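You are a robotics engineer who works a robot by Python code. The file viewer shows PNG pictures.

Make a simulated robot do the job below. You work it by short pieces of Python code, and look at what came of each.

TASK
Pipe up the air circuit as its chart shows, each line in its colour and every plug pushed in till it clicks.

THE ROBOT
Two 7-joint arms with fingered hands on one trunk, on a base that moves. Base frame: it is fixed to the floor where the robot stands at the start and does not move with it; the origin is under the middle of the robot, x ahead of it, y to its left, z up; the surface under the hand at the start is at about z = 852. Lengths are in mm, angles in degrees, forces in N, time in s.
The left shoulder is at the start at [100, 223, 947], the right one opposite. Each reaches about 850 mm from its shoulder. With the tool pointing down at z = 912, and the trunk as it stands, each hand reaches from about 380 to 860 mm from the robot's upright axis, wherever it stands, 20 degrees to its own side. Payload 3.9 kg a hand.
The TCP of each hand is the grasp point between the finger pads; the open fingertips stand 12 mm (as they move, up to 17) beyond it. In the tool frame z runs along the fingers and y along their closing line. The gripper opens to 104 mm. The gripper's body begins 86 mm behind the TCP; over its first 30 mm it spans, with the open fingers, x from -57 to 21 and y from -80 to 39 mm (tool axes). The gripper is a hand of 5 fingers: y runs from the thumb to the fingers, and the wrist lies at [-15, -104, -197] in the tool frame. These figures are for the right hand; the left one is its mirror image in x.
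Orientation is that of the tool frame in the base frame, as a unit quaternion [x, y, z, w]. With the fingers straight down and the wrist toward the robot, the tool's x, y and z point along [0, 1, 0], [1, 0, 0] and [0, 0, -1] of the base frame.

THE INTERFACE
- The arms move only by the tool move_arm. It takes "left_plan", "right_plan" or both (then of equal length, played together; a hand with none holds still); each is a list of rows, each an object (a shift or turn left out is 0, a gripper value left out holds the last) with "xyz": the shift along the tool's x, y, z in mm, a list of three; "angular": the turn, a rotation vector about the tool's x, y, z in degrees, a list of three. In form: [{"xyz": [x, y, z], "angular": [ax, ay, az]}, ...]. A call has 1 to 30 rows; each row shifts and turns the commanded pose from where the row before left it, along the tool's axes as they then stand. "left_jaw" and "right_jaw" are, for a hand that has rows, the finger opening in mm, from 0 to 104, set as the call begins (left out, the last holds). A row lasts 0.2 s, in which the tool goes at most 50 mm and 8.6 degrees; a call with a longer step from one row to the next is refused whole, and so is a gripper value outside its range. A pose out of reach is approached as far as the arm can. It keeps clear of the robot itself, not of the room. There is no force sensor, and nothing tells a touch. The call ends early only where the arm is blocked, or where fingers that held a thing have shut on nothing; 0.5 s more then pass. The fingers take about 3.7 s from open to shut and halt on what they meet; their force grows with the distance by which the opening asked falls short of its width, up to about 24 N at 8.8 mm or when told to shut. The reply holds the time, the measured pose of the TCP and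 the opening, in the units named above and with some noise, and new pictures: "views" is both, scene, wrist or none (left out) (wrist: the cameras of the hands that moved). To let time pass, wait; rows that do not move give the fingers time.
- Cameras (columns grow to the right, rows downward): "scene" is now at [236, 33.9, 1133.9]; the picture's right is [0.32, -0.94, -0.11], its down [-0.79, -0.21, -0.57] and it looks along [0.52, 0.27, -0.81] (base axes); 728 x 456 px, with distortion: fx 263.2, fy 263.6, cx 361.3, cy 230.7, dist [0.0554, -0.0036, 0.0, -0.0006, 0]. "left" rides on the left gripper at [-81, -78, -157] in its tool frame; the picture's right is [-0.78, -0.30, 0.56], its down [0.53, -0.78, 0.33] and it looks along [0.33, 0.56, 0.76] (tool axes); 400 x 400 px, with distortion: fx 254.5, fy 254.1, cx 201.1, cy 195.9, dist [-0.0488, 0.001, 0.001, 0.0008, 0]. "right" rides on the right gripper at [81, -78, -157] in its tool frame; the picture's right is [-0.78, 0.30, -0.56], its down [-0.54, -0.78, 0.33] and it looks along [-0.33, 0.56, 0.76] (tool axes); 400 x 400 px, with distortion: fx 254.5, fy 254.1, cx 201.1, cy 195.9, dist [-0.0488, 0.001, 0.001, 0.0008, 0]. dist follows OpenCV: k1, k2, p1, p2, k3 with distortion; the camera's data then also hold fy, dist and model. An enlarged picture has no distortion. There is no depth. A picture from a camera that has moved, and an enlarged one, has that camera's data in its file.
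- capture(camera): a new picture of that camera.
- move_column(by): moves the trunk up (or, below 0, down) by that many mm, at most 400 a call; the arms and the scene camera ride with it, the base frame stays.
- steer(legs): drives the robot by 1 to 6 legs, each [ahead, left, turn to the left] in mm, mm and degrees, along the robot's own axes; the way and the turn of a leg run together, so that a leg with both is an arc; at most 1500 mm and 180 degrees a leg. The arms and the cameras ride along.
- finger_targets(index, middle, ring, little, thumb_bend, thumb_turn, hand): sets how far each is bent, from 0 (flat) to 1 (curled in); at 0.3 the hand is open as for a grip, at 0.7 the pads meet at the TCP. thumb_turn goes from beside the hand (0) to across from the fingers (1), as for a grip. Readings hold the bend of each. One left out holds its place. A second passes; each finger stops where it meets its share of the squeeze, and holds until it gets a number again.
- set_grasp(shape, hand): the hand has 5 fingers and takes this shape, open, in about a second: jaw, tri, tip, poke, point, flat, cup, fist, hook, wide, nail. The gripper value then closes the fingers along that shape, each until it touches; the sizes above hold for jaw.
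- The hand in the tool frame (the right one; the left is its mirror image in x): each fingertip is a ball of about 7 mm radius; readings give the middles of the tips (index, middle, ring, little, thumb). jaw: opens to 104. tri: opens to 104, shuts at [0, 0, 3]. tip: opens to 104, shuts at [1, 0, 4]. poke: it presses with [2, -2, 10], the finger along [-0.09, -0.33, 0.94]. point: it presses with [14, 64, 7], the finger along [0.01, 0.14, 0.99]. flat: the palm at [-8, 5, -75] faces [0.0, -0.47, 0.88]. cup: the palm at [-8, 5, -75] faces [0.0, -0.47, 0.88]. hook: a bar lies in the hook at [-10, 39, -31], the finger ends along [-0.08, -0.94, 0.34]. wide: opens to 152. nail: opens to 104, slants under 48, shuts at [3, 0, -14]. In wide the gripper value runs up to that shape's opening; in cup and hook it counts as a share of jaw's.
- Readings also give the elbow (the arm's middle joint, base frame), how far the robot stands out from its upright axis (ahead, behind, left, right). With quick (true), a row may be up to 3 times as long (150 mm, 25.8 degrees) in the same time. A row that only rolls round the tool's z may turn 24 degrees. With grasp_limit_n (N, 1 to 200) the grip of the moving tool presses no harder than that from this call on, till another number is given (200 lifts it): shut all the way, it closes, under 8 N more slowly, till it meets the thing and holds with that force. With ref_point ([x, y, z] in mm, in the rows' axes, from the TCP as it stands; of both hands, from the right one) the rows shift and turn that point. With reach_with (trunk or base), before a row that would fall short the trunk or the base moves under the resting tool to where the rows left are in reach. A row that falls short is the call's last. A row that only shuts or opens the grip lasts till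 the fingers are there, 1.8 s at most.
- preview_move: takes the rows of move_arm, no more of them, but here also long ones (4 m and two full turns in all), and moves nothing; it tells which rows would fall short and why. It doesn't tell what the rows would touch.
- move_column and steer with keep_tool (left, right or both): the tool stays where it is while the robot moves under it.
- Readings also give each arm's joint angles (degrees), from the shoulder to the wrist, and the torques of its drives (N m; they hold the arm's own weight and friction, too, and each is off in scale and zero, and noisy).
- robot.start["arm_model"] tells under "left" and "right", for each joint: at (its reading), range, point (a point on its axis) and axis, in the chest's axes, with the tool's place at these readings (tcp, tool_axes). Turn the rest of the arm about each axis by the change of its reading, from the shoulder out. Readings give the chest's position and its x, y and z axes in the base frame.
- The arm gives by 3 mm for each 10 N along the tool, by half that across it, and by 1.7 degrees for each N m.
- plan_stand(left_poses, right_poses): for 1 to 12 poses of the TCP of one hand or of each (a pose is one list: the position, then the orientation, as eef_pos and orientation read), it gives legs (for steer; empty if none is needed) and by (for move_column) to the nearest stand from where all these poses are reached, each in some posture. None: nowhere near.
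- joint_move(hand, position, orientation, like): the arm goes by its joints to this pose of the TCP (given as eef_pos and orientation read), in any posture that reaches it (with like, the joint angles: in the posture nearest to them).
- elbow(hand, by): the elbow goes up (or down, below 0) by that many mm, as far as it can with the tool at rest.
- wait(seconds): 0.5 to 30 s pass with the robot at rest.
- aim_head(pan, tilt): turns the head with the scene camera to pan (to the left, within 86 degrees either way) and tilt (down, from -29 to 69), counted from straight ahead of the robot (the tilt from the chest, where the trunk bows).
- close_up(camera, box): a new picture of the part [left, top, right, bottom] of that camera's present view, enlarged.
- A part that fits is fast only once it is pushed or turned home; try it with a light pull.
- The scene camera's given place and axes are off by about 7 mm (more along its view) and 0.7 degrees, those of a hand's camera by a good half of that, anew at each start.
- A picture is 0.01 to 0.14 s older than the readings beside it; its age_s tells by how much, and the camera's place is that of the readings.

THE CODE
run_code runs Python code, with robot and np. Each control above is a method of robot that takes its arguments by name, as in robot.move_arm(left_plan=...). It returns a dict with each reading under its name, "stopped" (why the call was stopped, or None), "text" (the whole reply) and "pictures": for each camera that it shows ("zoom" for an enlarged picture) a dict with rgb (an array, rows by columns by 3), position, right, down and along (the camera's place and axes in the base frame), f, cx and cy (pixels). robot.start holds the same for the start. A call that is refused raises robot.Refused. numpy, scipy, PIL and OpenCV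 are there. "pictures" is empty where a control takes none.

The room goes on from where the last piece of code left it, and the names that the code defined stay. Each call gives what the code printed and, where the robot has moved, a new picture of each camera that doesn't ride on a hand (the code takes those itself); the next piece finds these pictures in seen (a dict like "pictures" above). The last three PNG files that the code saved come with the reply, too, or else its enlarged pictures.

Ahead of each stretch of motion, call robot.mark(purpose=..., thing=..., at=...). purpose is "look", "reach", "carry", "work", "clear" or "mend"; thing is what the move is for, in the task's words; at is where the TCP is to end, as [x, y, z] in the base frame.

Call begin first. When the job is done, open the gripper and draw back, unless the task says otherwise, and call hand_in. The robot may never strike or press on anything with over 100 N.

Request:
begin()

```text
The code runs in /workdir/runs/start0.
time: 0.0
left_eef_pos: [377.8, 444.9, 1140.1]
left_orientation: [0.707, 0.707, -0.001, 0.0]
left_gripper_width: 103.7
left_shape: jaw
left_bend: [0.3, 0.3, 0.3, 0.3, 0.3, 0.97]
left_fingertips: [[-6.2, 57.8, 3.4], [10.8, 59.4, 3.9], [27.7, 59.8, -0.2], [43.6, 57.0, -18.6], [-0.5, -58.2, 2.4]]
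left_joint angles: [35.8, 121.4, 29.0, 86.1, 119.0, -97.4, 11.3]
left_joint torques: [2.95, 12.41, 3.85, -3.65, -0.19, 0.72, 0.11]
left_elbow: [64.2, 497.9, 1122.3]
right_eef_pos: [435.9, 27.5, 1125.4]
right_orientation: [0.707, 0.707, -0.001, -0.001]
right_gripper_width: 103.7
right_shape: jaw
right_bend: [0.3, 0.3, 0.3, 0.3, 0.3, 0.97]
right_fingertips: [[7.1, 58.1, 3.2], [-11.4, 58.4, 4.4], [-27.9, 58.7, 0.1], [-43.1, 56.9, -19.4], [-1.0, -58.9, 1.7]]
right_joint angles: [151.3, 8.6, -67.8, 82.9, -86.8, 113.4, -103.8]
right_joint torques: [10.85, 2.27, 4.31, -1.9, -0.43, -0.19, 0.05]
right_elbow: [332.1, -253.4, 1175.0]
trunk travel left (down, up): [-89.0, 303.0]
robot x, y, heading: [0.8, 2.3, -0.1]
stands out: [512.0, 449.0, 572.0, 323.0]
chest position: [63.5, 2.2, 959.4]
chest axes: [[0.9478, -0.0006, -0.3189], [0.0, 1.0, -0.002], [0.3189, 0.0019, 0.9478]]
head pan, tilt: [19.9, 37.3]
at 0 s; pictures: scene
```

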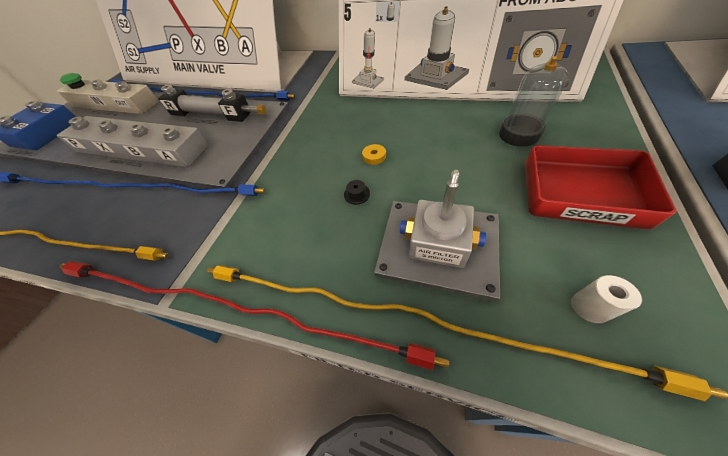

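```python
from PIL import Image
import json
print(robot.start.keys())
print(robot.start['text'])
print(robot.start['arm_model'])
def save(p,name,scale=1):
    im=Image.fromarray(p['rgb'] if isinstance(p,dict) else p)
    if scale!=1: im=im.resize((int(im.width*scale),int(im.height*scale)),Image.LANCZOS)
    im.save(name)
r=robot.capture(camera='left'); save(r['pictures']['left'],'l.png',2); print(r['text']); print({k:v for k,v in r['pictures']['left'].items() if k!='rgb'})
r=robot.capture(camera='right'); save(r['pictures']['right'],'r.png',2)
r=robot.close_up(camera='scene',box=[0,0,320,200]); save(r['pictures']['zoom'],'z.png'); print({k:v for k,v in r['pictures']['zoom'].items() if k!='rgb'}, r['pictures']['zoom']['rgb'].shape)
```

```text
dict_keys(['stopped', 'text', 'time', 'left_eef_pos', 'left_orientation', 'left_gripper_width', 'left_shape', 'left_bend', 'left_fingertips', 'left_joint angles', 'left_joint torques', 'left_elbow', 'right_eef_pos', 'right_orientation', 'right_gripper_width', 'right_shape', 'right_bend', 'right_fingertips', 'right_joint angles', 'right_joint torques', 'right_elbow', 'trunk travel left (down, up)', 'robot x, y, heading', 'stands out', 'chest position', 'chest axes', 'head pan, tilt', 'pictures', 'arm_model'])
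time: 0.0
left_eef_pos: [377.8, 444.9, 1140.1]
left_orientation: [0.707, 0.707, -0.001, 0.0]
left_gripper_width: 103.7
left_shape: jaw
left_bend: [0.3, 0.3, 0.3, 0.3, 0.3, 0.97]
left_fingertips: [[-6.2, 57.8, 3.4], [10.8, 59.4, 3.9], [27.7, 59.8, -0.2], [43.6, 57.0, -18.6], [-0.5, -58.2, 2.4]]
left_joint angles: [35.8, 121.4, 29.0, 86.1, 119.0, -97.4, 11.3]
left_joint torques: [2.95, 12.41, 3.85, -3.65, -0.19, 0.72, 0.11]
left_elbow: [64.2, 497.9, 1122.3]
right_eef_pos: [435.9, 27.5, 1125.4]
right_orientation: [0.707, 0.707, -0.001, -0.001]
right_gripper_width: 103.7
right_shape: jaw
right_bend: [0.3, 0.3, 0.3, 0.3, 0.3, 0.97]
right_fingertips: [[7.1, 58.1, 3.2], [-11.4, 58.4, 4.4], [-27.9, 58.7, 0.1], [-43.1, 56.9, -19.4], [-1.0, -58.9, 1.7]]
right_joint angles: [151.3, 8.6, -67.8, 82.9, -86.8, 113.4, -103.8]
right_joint torques: [10.85, 2.27, 4.31, -1.9, -0.43, -0.19, 0.05]
right_elbow: [332.1, -253.4, 1175.0]
trunk travel left (down, up): [-89.0, 303.0]
robot x, y, heading: [0.8, 2.3, -0.1]
stands out: [512.0, 449.0, 572.0, 323.0]
chest position: [63.5, 2.2, 959.4]
chest axes: [[0.9478, -0.0006, -0.3189], [0.0, 1.0, -0.002], [0.3189, 0.0019, 0.9478]]
head pan, tilt: [19.9, 37.3]
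{'left': {'at': [35.78, 121.35, 29.05, 86.11, 119.04, -97.35, 11.25], 'range': [[-66.0, 170.0], [-23.0, 147.0], [-147.0, 147.0], [2.0, 144.0], [-164.0, 164.0], [-115.0, 115.0], [-172.0, 172.0]], 'point': [[38.2, 151.6, 0.5], [38.2, 221.1, 0.7], [8.2, 305.0, 42.3], [-52.5, 495.5, 156.3], [-16.3, 494.0, 248.2], [75.0, 453.8, 428.0], [120.4, 453.9, 397.0]], 'axis': [[0.0006, -1.0, -0.0019], [0.8104, -0.0006, 0.5859], [0.3054, -0.853, -0.4233], [0.8306, 0.456, -0.3197], [-0.4439, 0.1955, -0.8745], [-0.1092, -0.9804, -0.1638], [-0.8253, -0.0024, 0.5647]], 'slides': [False, False, False, False, False, False, False], 'tcp': [236.9, 439.3, 274.4], 'tool_axes': [[-0.001, 1.0, 0.0028], [0.9477, 0.0001, 0.3193], [0.3193, 0.003, -0.9477]]}, 'right': {'at': [151.32, 8.57, -67.84, 82.91, -86.76, 113.43, -103.83], 'range': [[-66.0, 170.0], [-23.0, 147.0], [-147.0, 147.0], [2.0, 144.0], [-164.0, 164.0], [-115.0, 115.0], [-172.0, 172.0]], 'point': [[38.4, -155.4, 0.0], [38.5, -224.9, -0.2], [85.0, -239.7, 85.1], [188.2, -255.9, 290.2], [178.4, -175.1, 346.2], [136.2, 7.8, 430.2], [181.6, 8.0, 399.1]], 'axis': [[0.0006, -1.0, -0.0019], [0.8781, 0.0015, -0.4785], [0.4733, -0.1504, 0.868], [-0.8399, -0.3742, 0.3931], [-0.2052, 0.8895, 0.4082], [-0.5491, 0.2406, -0.8004], [0.825, 0.0028, -0.5652]], 'slides': [False, False, False, False, False, False, False], 'tcp': [298.0, 23.5, 276.5], 'tool_axes': [[-0.0014, 1.0, 0.0029], [0.9479, 0.0004, 0.3187], [0.3187, 0.0031, -0.9479]]}}
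taken
{'position': array([ 300.9,  362.8, 1297.7]), 'right': array([-0.2973, -0.7768, -0.5551]), 'down': array([-0.7768,  0.5349, -0.3324]), 'along': array([ 0.5552,  0.3324, -0.7624]), 'f': 254.5, 'cx': 201.1, 'cy': 195.9, 'fy': 254.1, 'dist': array([-0.0488,  0.001 ,  0.001 ,  0.0008,  0.    ]), 'model': 'radial', 'age_s': 0.033}
{'position': array([ 236. ,   33.9, 1133.9]), 'right': array([ 0.3219, -0.9408, -0.1064]), 'down': array([-0.7937, -0.2069, -0.5721]), 'along': array([ 0.5162,  0.2686, -0.8133]), 'f': 617.0, 'cx': 801.7, 'cy': 519.8, 'age_s': 0.035} (453, 728, 3)
at 0 s; pictures: l.png, r.png, z.png
```

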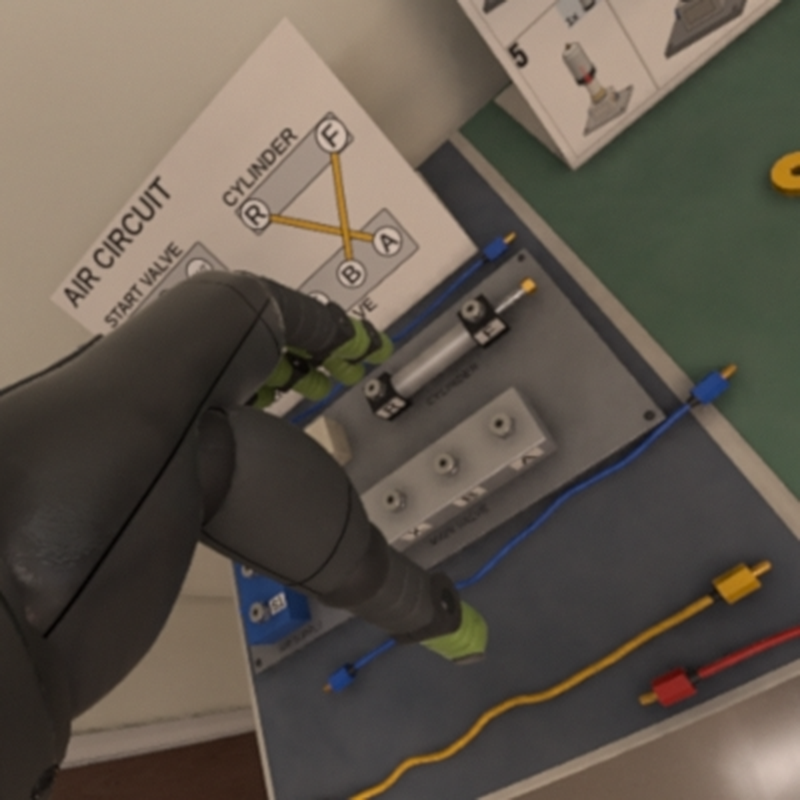

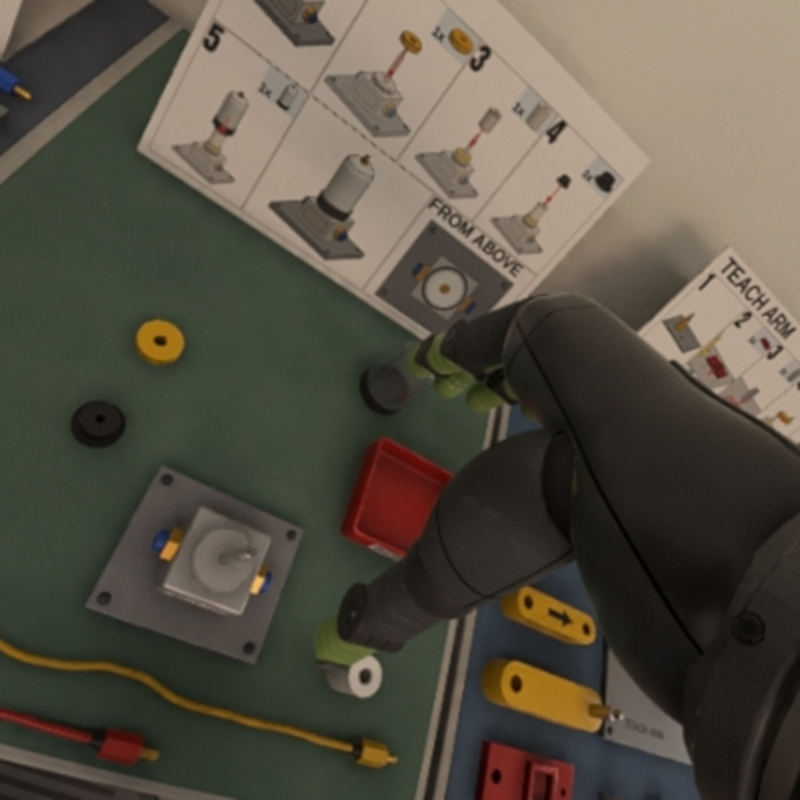

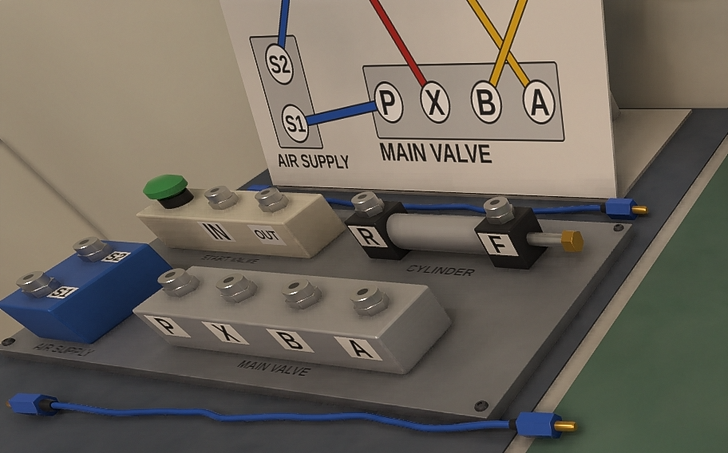

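```python
P0=robot.start['pictures']['scene']
PL0=robot.capture(camera='left')['pictures']['left']
PR0=robot.capture(camera='right')['pictures']['right']
robot.mark(purpose='look',thing='air circuit and its chart',at=[378,445,1140])
r=robot.aim_head(pan=55,tilt=25)
print(r['text'])
P1=r['pictures']['scene']
save(P1,'s.png',2)
print({k:v for k,v in P1.items() if k!='rgb'})
```

```text
time: 1.4
left_eef_pos: [377.7, 445.4, 1140.2]
left_orientation: [0.707, 0.707, -0.001, 0.0]
left_gripper_width: 103.7
left_shape: jaw
left_bend: [0.3, 0.3, 0.3, 0.3, 0.3, 0.97]
left_fingertips: [[-6.2, 57.8, 3.4], [10.8, 59.4, 3.9], [27.7, 59.8, -0.2], [43.6, 57.0, -18.6], [-0.5, -58.2, 2.4]]
left_joint angles: [35.7, 121.4, 29.0, 86.0, 119.1, -97.4, 11.2]
left_joint torques: [2.84, 12.35, 3.61, -3.57, -0.14, 0.68, 0.12]
left_elbow: [64.2, 497.9, 1122.3]
right_eef_pos: [435.8, 27.7, 1125.4]
right_orientation: [0.707, 0.707, -0.003, -0.001]
right_gripper_width: 103.7
right_shape: jaw
right_bend: [0.3, 0.3, 0.3, 0.3, 0.3, 0.97]
right_fingertips: [[7.1, 58.1, 3.2], [-11.4, 58.4, 4.4], [-27.9, 58.7, 0.1], [-43.1, 56.9, -19.4], [-1.0, -58.9, 1.7]]
right_joint angles: [151.3, 8.5, -67.9, 82.8, -86.7, 113.5, -103.9]
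right_joint torques: [10.67, 2.38, 4.34, -1.9, -0.42, -0.16, 0.04]
right_elbow: [334.5, -253.6, 1173.2]
trunk travel left (down, up): [-89.0, 303.0]
robot x, y, heading: [0.8, 2.3, -0.1]
stands out: [512.0, 449.0, 572.0, 322.0]
chest position: [63.5, 2.3, 959.4]
chest axes: [[0.9478, -0.0007, -0.3188], [0.0, 1.0, -0.002], [0.3188, 0.0019, 0.9478]]
head pan, tilt: [54.9, 25.1]
{'position': array([ 213.6,   83.8, 1163.1]), 'right': array([ 0.7757, -0.5752, -0.2598]), 'down': array([-0.5195, -0.3482, -0.7803]), 'along': array([ 0.3583,  0.7402, -0.5689]), 'f': 263.2, 'cx': 361.3, 'cy': 230.7, 'fy': 263.6, 'dist': array([ 0.0554, -0.0036,  0.    , -0.0006,  0.    ]), 'model': 'radial', 'age_s': 0.05}
at 1 s; pictures: scene, s.png
```

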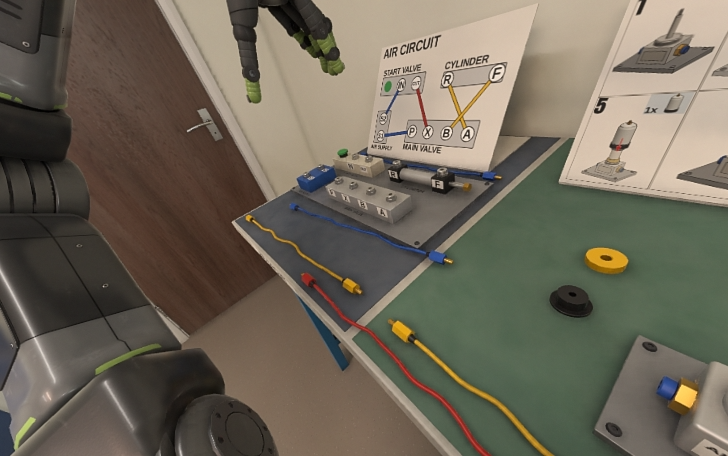

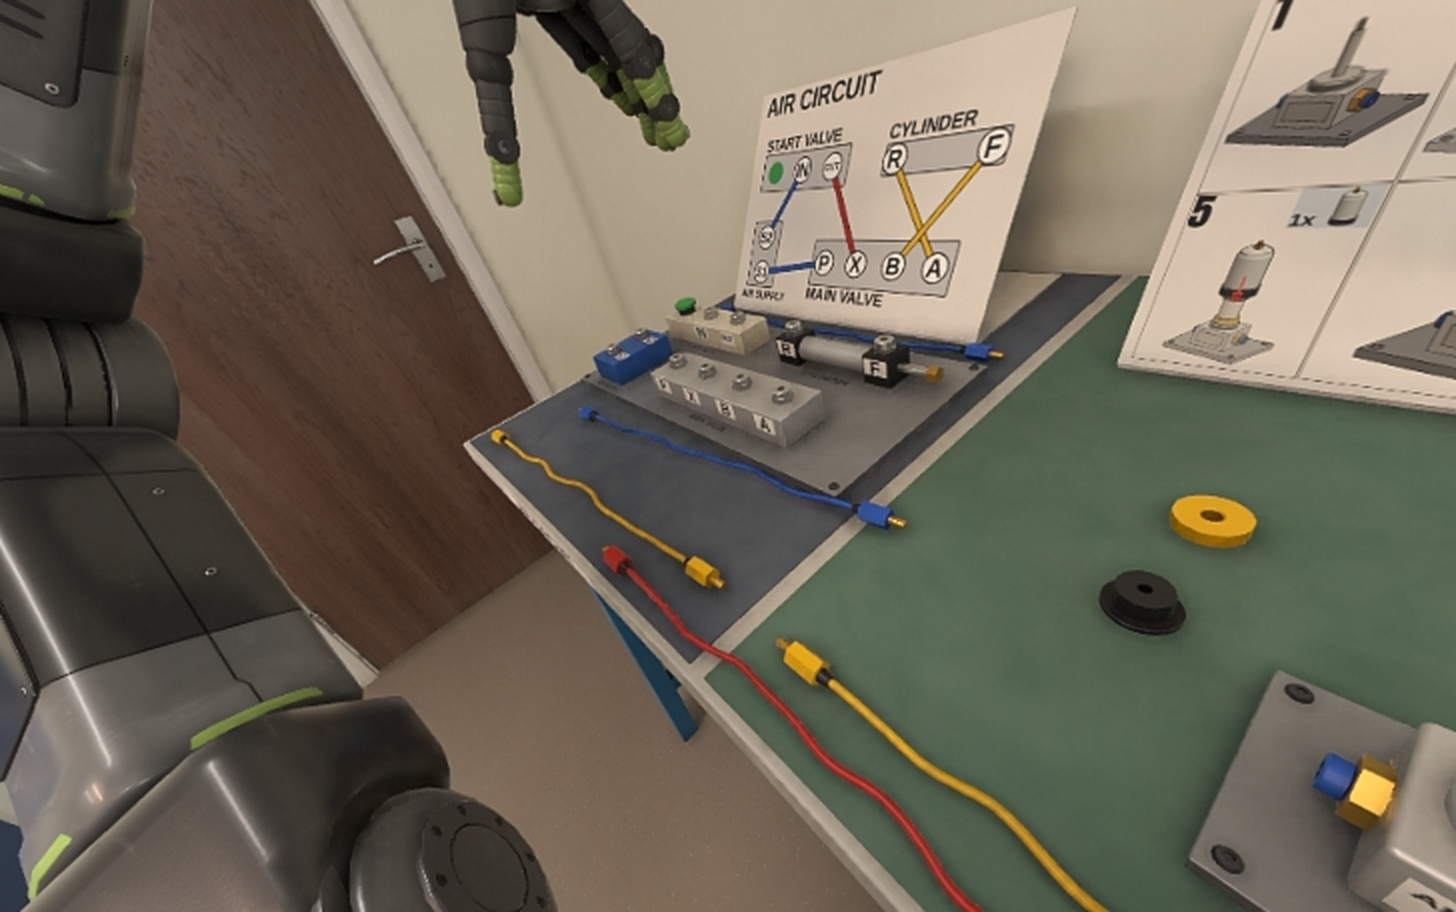

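```python
import cv2
from scipy.spatial.transform import Rotation as Rot
def ray(p,u,v):
    if 'dist' in p and p.get('dist') is not None:
        K=np.array([[p['f'],0,p['cx']],[0,p.get('fy',p['f']),p['cy']],[0,0,1.]])
        x,y=cv2.undistortPointsIter(np.array([[[u,v]]],float),K,np.array(p['dist'],float),None,None,(cv2.TERM_CRITERIA_COUNT|cv2.TERM_CRITERIA_EPS,100,1e-9))[0,0]
    else:
        x=(u-p['cx'])/p['f']; y=(v-p['cy'])/p.get('fy',p['f'])
    d=np.array(p['right'])*x+np.array(p['down'])*y+np.array(p['along'])
    return np.array(p['position'],float),d/np.linalg.norm(d)
def onz(p,u,v,z):
    o,d=ray(p,u,v); return o+d*(z-o[2])/d[2]
def proj(p,X):
    X=np.atleast_2d(np.array(X,float))-p['position']
    c=np.stack([X@p['right'],X@p['down'],X@p['along']],1)
    x=c[:,0]/c[:,2]; y=c[:,1]/c[:,2]
    if 'dist' in p and p.get('dist') is not None:
        k1,k2,p1,p2,k3=p['dist']; r2=x*x+y*y; g=1+k1*r2+k2*r2*r2+k3*r2**3
        x,y=x*g+2*p1*x*y+p2*(r2+2*x*x), y*g+p1*(r2+2*y*y)+2*p2*x*y
    return np.stack([x*p['f']+p['cx'],y*p.get('fy',p['f'])+p['cy']],1)
def tri(obs):
    A=np.zeros((3,3));b=np.zeros(3);rs=[]
    for p,u,v in obs:
        o,d=ray(p,u,v); M=np.eye(3)-np.outer(d,d); A+=M;b+=M@o; rs.append((o,M))
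    X=np.linalg.solve(A,b)
    return X,[round(float(np.linalg.norm(M@(X-o))),2) for o,M in rs]
def zoom(cam,box,name=None,scale=1):
    z=robot.close_up(camera=cam,box=[int(round(b)) for b in box])['pictures']['zoom']
    if name: save(z,name,scale)
    return z
np.set_printoptions(precision=2,suppress=True,linewidth=160)
Z1=zoom('scene',[290,135,420,216],'z1.png',2)
Z2=zoom('scene',[380,140,510,221],'z2.png',2)
Z3=zoom('scene',[320,270,440,345],'z3.png',2)
for n,(u,v) in dict(y1a=(249,218),y1b=(351,286),ra=(308,279),y2a=(402,331),b1a=(294,207),b1b=(437,257),b2b=(489,175),c=(232,222)).items(): print(n,onz(P1,u,v,859))
for n,(u,v) in dict(y1b=(150,254),ra=(75,269),rb=(421,357),y2a=(224,273),y2b=(685,384),b1a=(6,177),b1b=(248,190),b2b=(283,95)).items(): print(n,onz(P0,u,v,859))
```

```text
y1a [253.66 804.14 859.  ]
y1b [305.98 374.31 859.  ]
ra [263.05 449.63 859.  ]
y2a [308.34 259.13 859.  ]
b1a [359.25 728.5  859.  ]
b1b [436.71 312.02 859.  ]
b2b [693.67 391.82 859.  ]
c [213.1  834.08 859.  ]
y1b [305.94 379.97 859.  ]
ra [262.67 458.28 859.  ]
rb [288.98  24.07 859.  ]
y2a [309.08 266.59 859.  ]
y2b [ 336.71 -168.9   859.  ]
b1a [362.74 745.35 859.  ]
b1b [438.08 316.74 859.  ]
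b2b [694.93 394.92 859.  ]
at 1 s; pictures: z1.png, z2.png, z3.png
```

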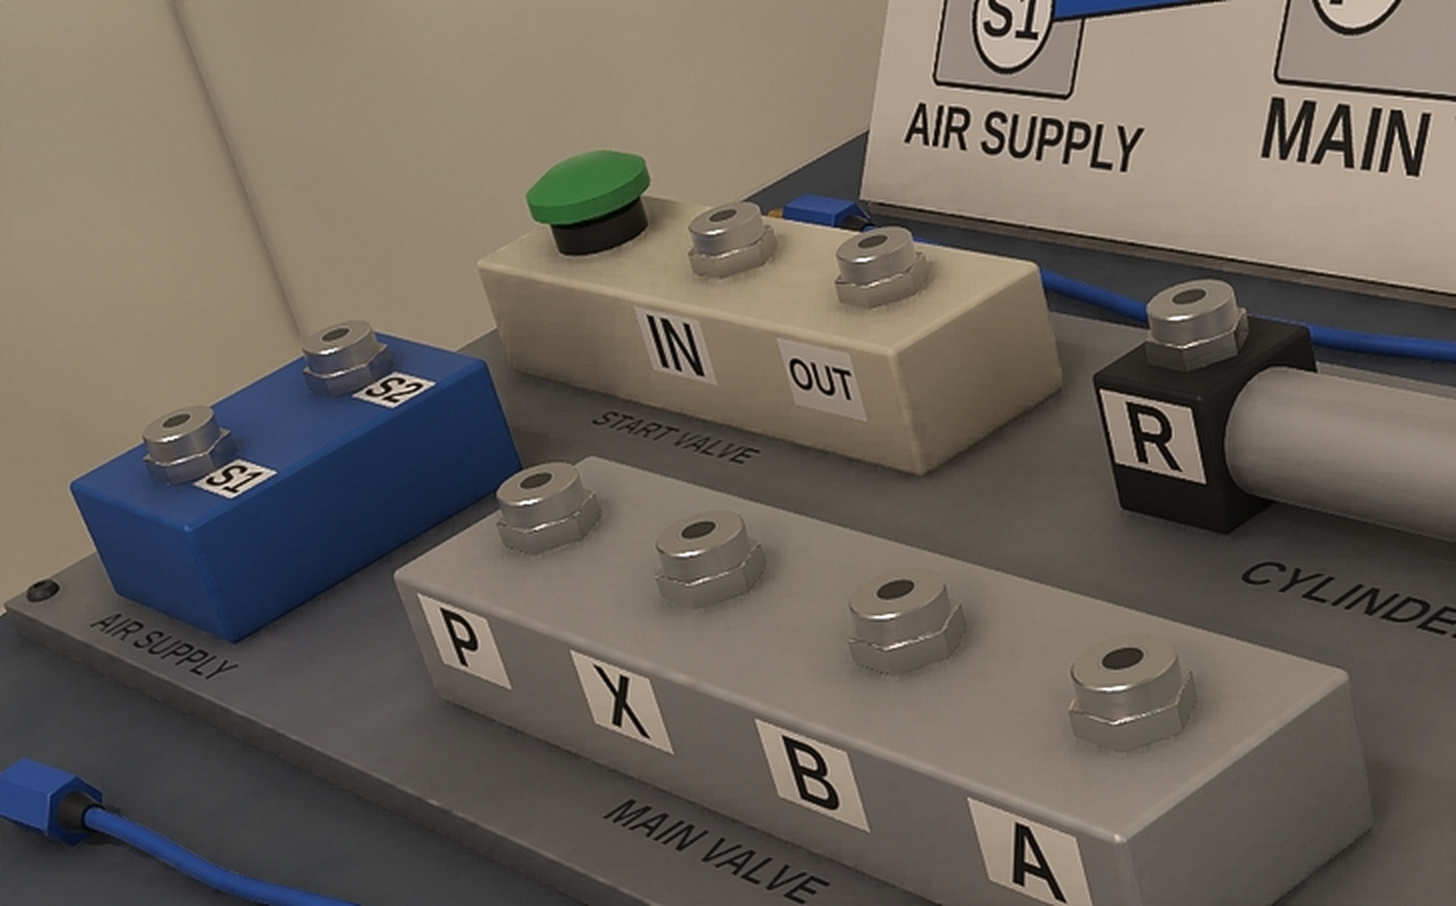

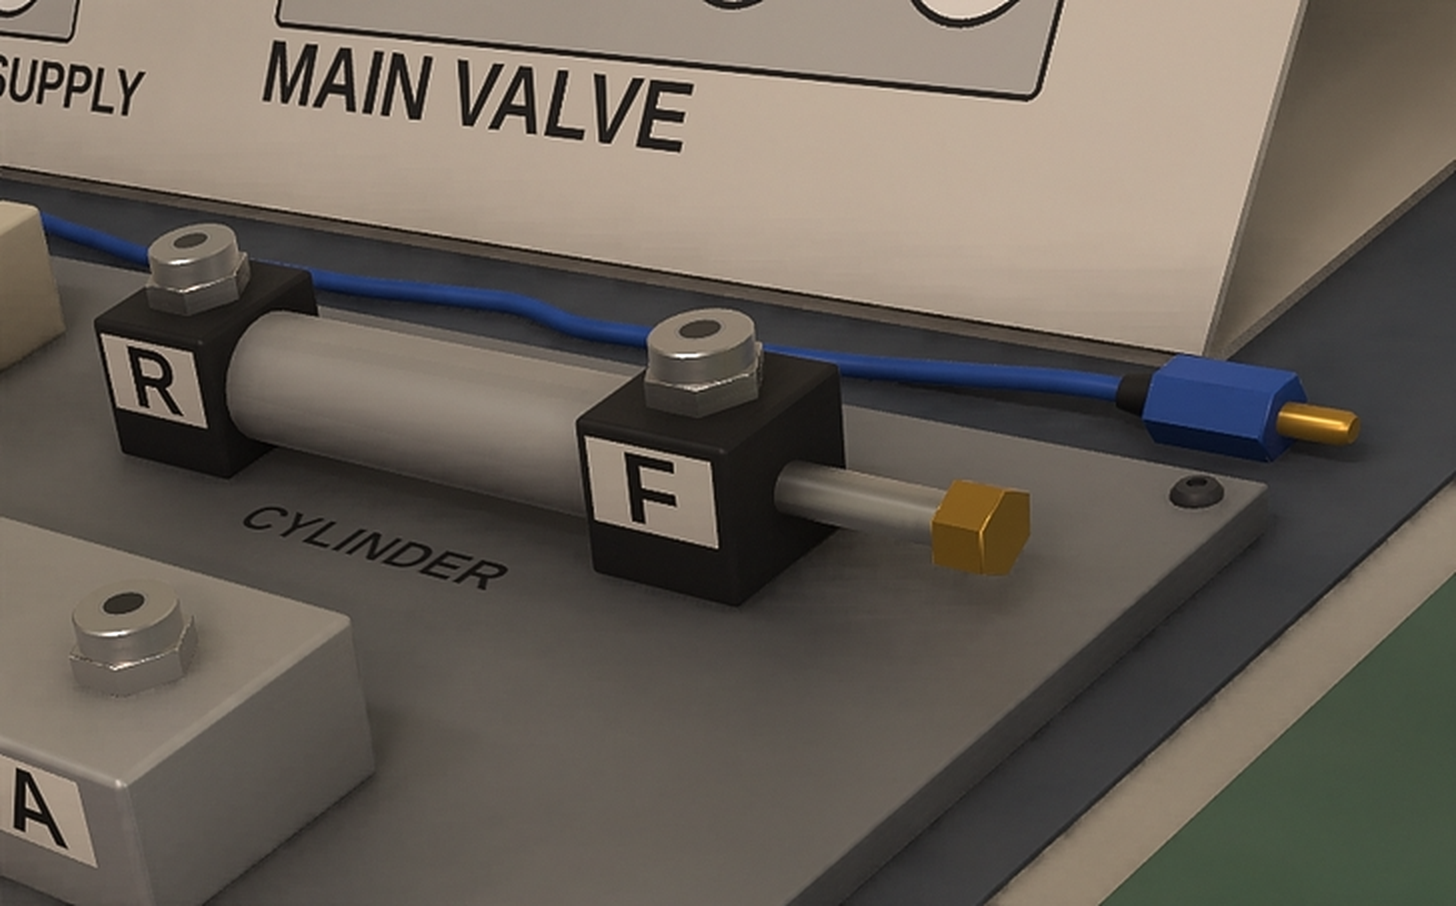

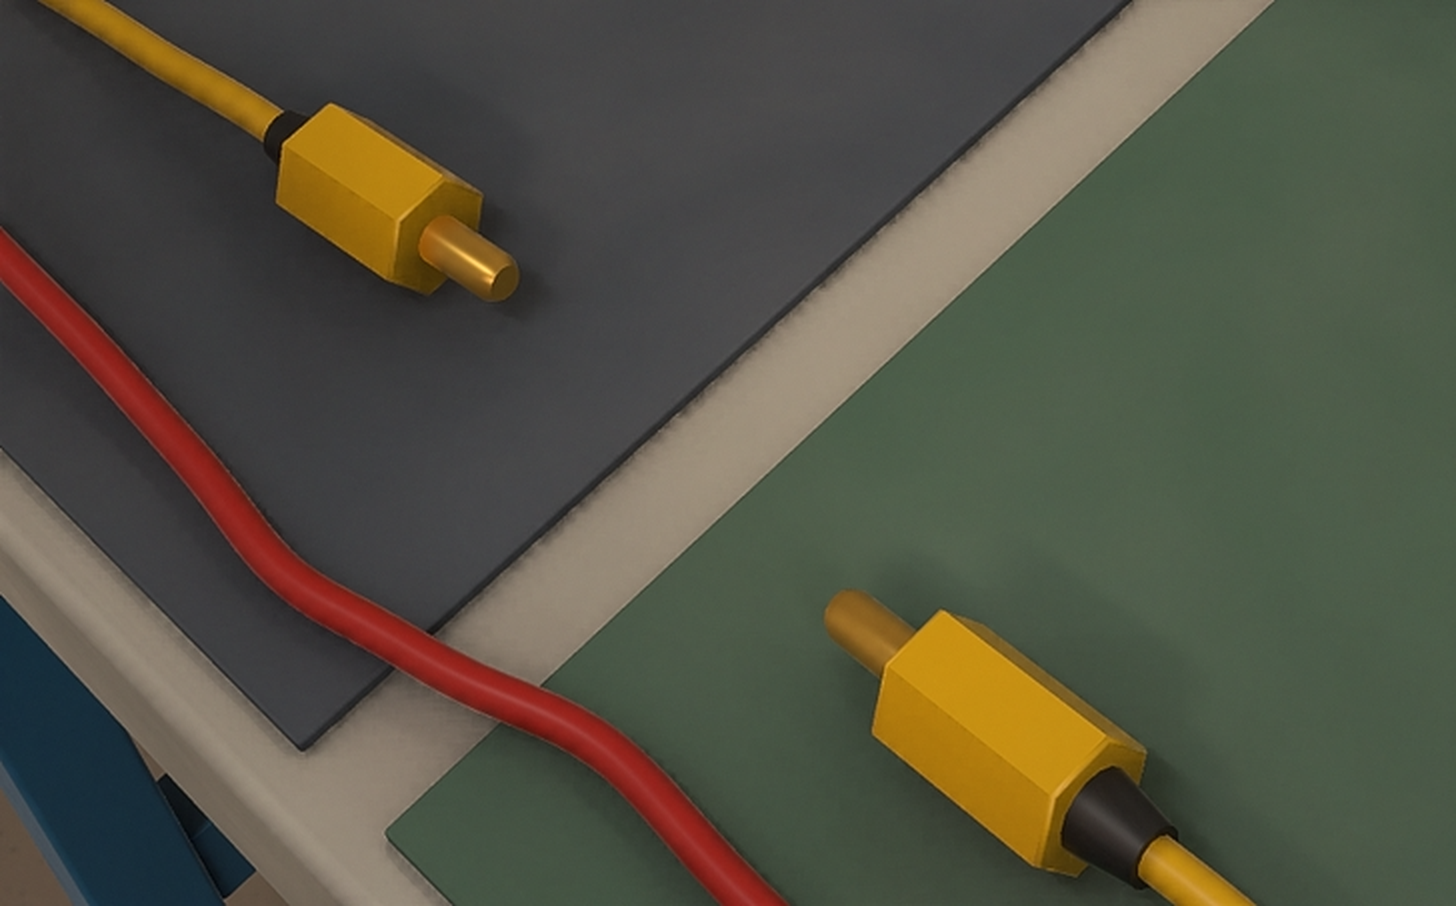

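```python
ZL1=zoom('left',[170,110,300,240],'z1.png',2)
ZL2=zoom('left',[170,180,300,310],'z2.png',2)
ZL3=zoom('left',[300,265,400,365],'z3.png',2)
print(ZL1['rgb'].shape,{k:v for k,v in ZL1.items() if k!='rgb'})
```

```text
(400, 400, 3) {'position': array([ 301. ,  363.1, 1298.1]), 'right': array([-0.3 , -0.78, -0.55]), 'down': array([-0.78,  0.53, -0.33]), 'along': array([ 0.55,  0.33, -0.76]), 'f': 772.6, 'cx': 95.4, 'cy': 264.7, 'age_s': 0.048}
at 1 s; pictures: z1.png, z2.png, z3.png
```

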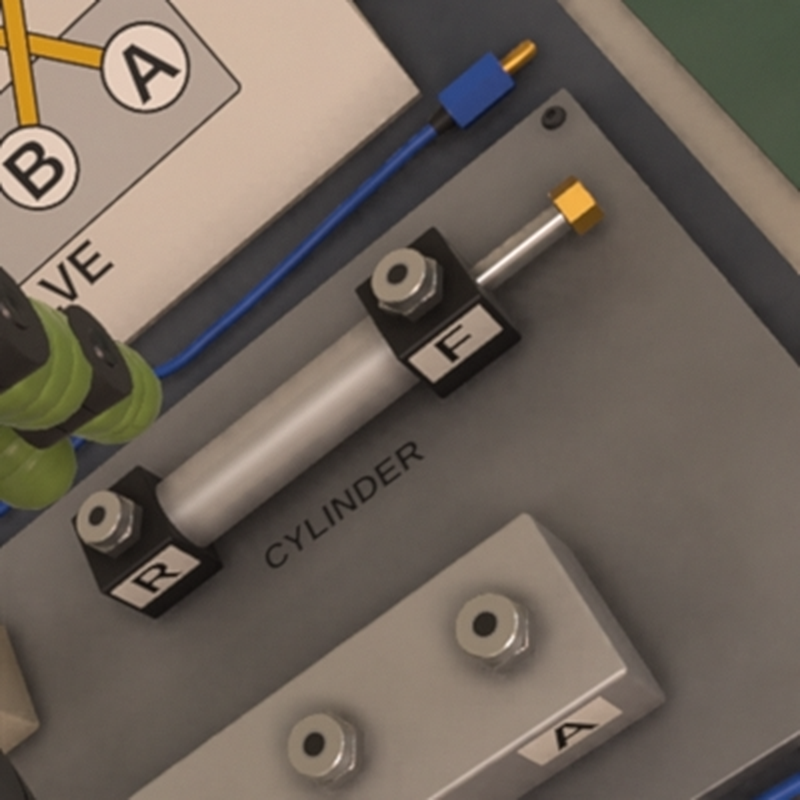

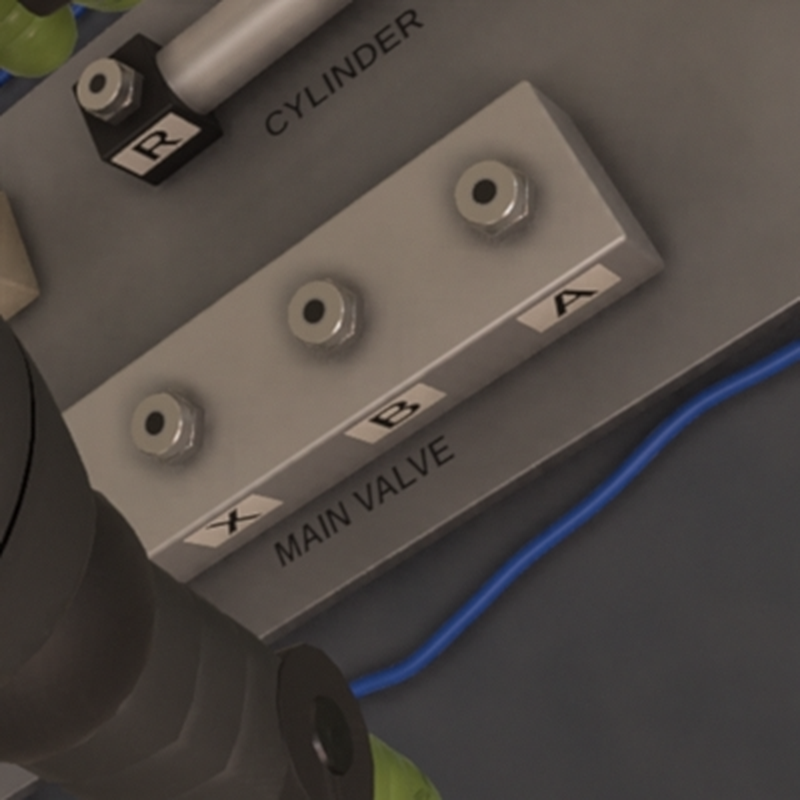

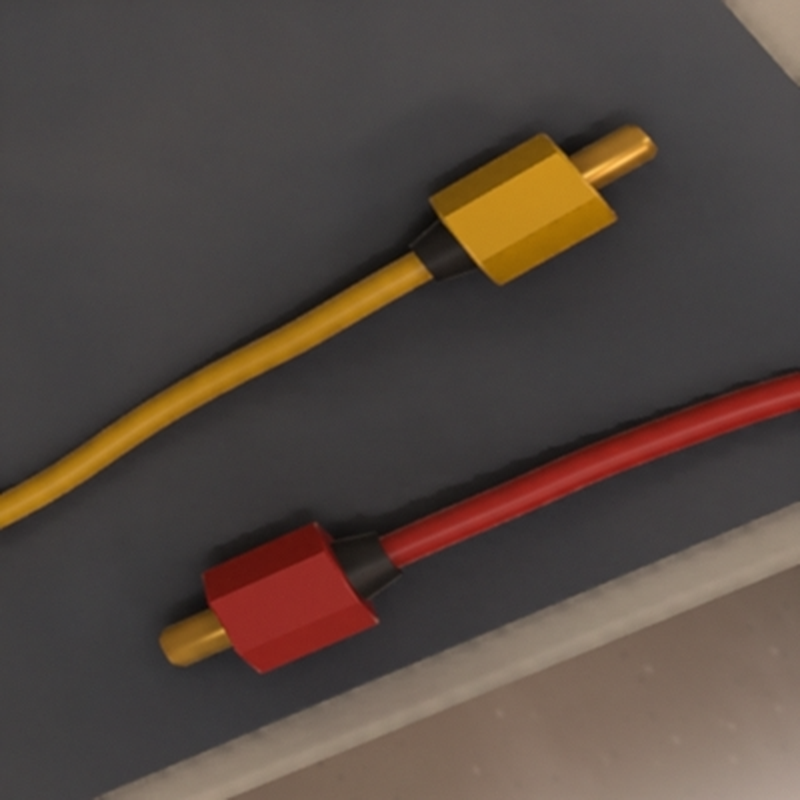

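```python
def h(p,u,v,s=2): return (p,(u+0.5)/s-0.5,(v+0.5)/s-0.5)
T={}
T['A']=tri([h(Z1,1122,657),h(ZL2,484,191)])
T['B']=tri([h(Z1,895,589),h(ZL2,314,311)])
T['X']=tri([h(Z1,699,530),h(ZL2,155,423)])
T['R']=tri([h(Z1,1188,297),h(ZL2,97,83)])
T['F']=tri([h(Z2,699,329),h(ZL1,397,274)])
T['screw']=tri([h(Z2,1196,483),h(ZL1,552,116)])
T['y1b_top1']=tri([h(Z3,331,104),h(ZL3,441,218)])
T['y1b_top2']=tri([h(Z3,283,147),h(ZL3,479,263)])
T['y1b_top3']=tri([h(Z3,400,221),h(ZL3,598,195)])
T['y1b_top4']=tri([h(Z3,447,174),h(ZL3,559,149)])
T['y1b_tip']=tri([h(Z3,504,281),h(ZL3,649,138)])
for k,v in T.items(): print(k,v)
for n,(u,v) in dict(S1=(177,421),S2=(336,335),IN=(724,216),OUT=(873,241),P=(537,481)).items(): print(n,onz(*h(Z1,u,v),T['A'][0][2]))
for n,(u,v) in dict(a=(430,201),b=(500,284),c=(617,217),d=(543,133),s1=(631,124),s2=(654,155),t=(649,138),c1=(413,252),c2=(433,277),bk1=(410,246),bk2=(437,281)).items(): print(n,onz(*h(ZL3,u,v),863))
```

```text
A (array([489.24, 459.65, 910.62]), [7.62, 7.62])
B (array([485.06, 521.11, 910.2 ]), [7.55, 7.55])
X (array([481.07, 583.71, 909.56]), [7.42, 7.42])
R (array([601.12, 564.01, 910.64]), [7.55, 7.55])
F (array([610.4 , 434.72, 910.82]), [7.49, 7.49])
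screw (array([663.45, 370.08, 867.09]), [7.36, 7.36])
y1b_top1 (array([315.6 , 382.16, 868.54]), [7.45, 7.45])
y1b_top2 (array([306.79, 380.8 , 868.67]), [7.39, 7.39])
y1b_top3 (array([309.83, 357.31, 869.33]), [7.26, 7.26])
y1b_top4 (array([318.53, 358.36, 869.9 ]), [7.46, 7.46])
y1b_tip (array([315.22, 344.56, 863.08]), [7.36, 7.36])
S1 [440.9  772.5  910.62]
S2 [489.63 774.76 910.62]
IN [579.14 723.32 910.62]
OUT [583.51 665.55 910.62]
P [467.46 639.21 910.62]
a [326.32 380.39 863.  ]
b [309.82 378.03 863.  ]
c [312.8  354.75 863.  ]
d [329.48 356.88 863.  ]
s1 [325.41 343.57 863.  ]
s2 [319.56 343.51 863.  ]
t [322.3 342.5 863. ]
c1 [319.68 388.   863.  ]
c2 [314.75 387.38 863.  ]
bk1 [320.76 387.88 863.  ]
bk2 [313.92 387.16 863.  ]
at 1 s; pictures: none, as the robot has not moved
```

```python
print('leg',onz(P1,345,370,0),onz(P1,350,361,0))
print('legs0',onz(P0,216,342,0),onz(P0,222,335,0),onz(P0,494,428,0),onz(P0,466,419,0))
for z in (150,250,300): print('base front',z,onz(P0,385,415,z),onz(P0,310,452,z),onz(P0,453,453,z))
print('edge',onz(P0,0,275,850),onz(P0,150,315,850),onz(P0,400,378,850),onz(P0,690,455,850),onz(P1,232,222,850),onz(P1,440,455,850))
print('left edge',onz(P1,290,189,850))
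print('door bottom',onz(P1,190,335,0),onz(P1,277,275,0))
print('chart',onz(P1,488,171,852),onz(*h(Z1,862,205),852),onz(*h(Z2,1203,358),852),onz(*h(ZL1,420,95),852))
print('b2a',onz(*h(Z1,815,204),867),'b2b',onz(*h(Z2,1235,365),867),onz(*h(ZL1,476,88),867))
z=zoom('scene',[200,0,370,110],'z1.png',2)
z=zoom('scene',[360,0,560,180],'z2.png',2)
print(robot.preview_move.__doc__)
print([a for a in dir(robot) if not a.startswith('_')])
```

```text
leg [262.86 803.86   0.  ] [302.91 820.6    0.  ]
legs0 [254.44 822.54   0.  ] [285.54 815.31   0.  ] [ 325.54 -265.58    0.  ] [ 318.87 -181.25    0.  ]
base front 150 [238.69  70.1  150.  ] [ 89.67 251.22 150.  ] [ 221.49 -127.01  150.  ]
base front 250 [238.42  66.42 250.  ] [104.55 229.13 250.  ] [ 222.96 -110.66  250.  ]
base front 300 [238.28  64.58 300.  ] [111.98 218.09 300.  ] [ 223.7  -102.48  300.  ]
edge [230.44 562.6  850.  ] [243.08 325.63 850.  ] [267.5   38.57 850.  ] [ 290.71 -165.49  850.  ] [213.08 856.29 850.  ] [251.8  154.45 850.  ]
left edge [405.95 874.37 850.  ]
door bottom [-333.13 1684.59    0.  ] [ 260.94 1715.63    0.  ]
chart [719.58 411.04 852.  ] [686.23 827.97 852.  ] [717.26 410.36 852.  ] [732.96 402.36 852.  ]
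b2a [658.71 809.17 867.  ] b2b [692.77 387.89 867.  ] [704.32 383.01 867.  ]
None
['Refused', 'start']
at 1 s; pictures: z1.png, z2.png
```

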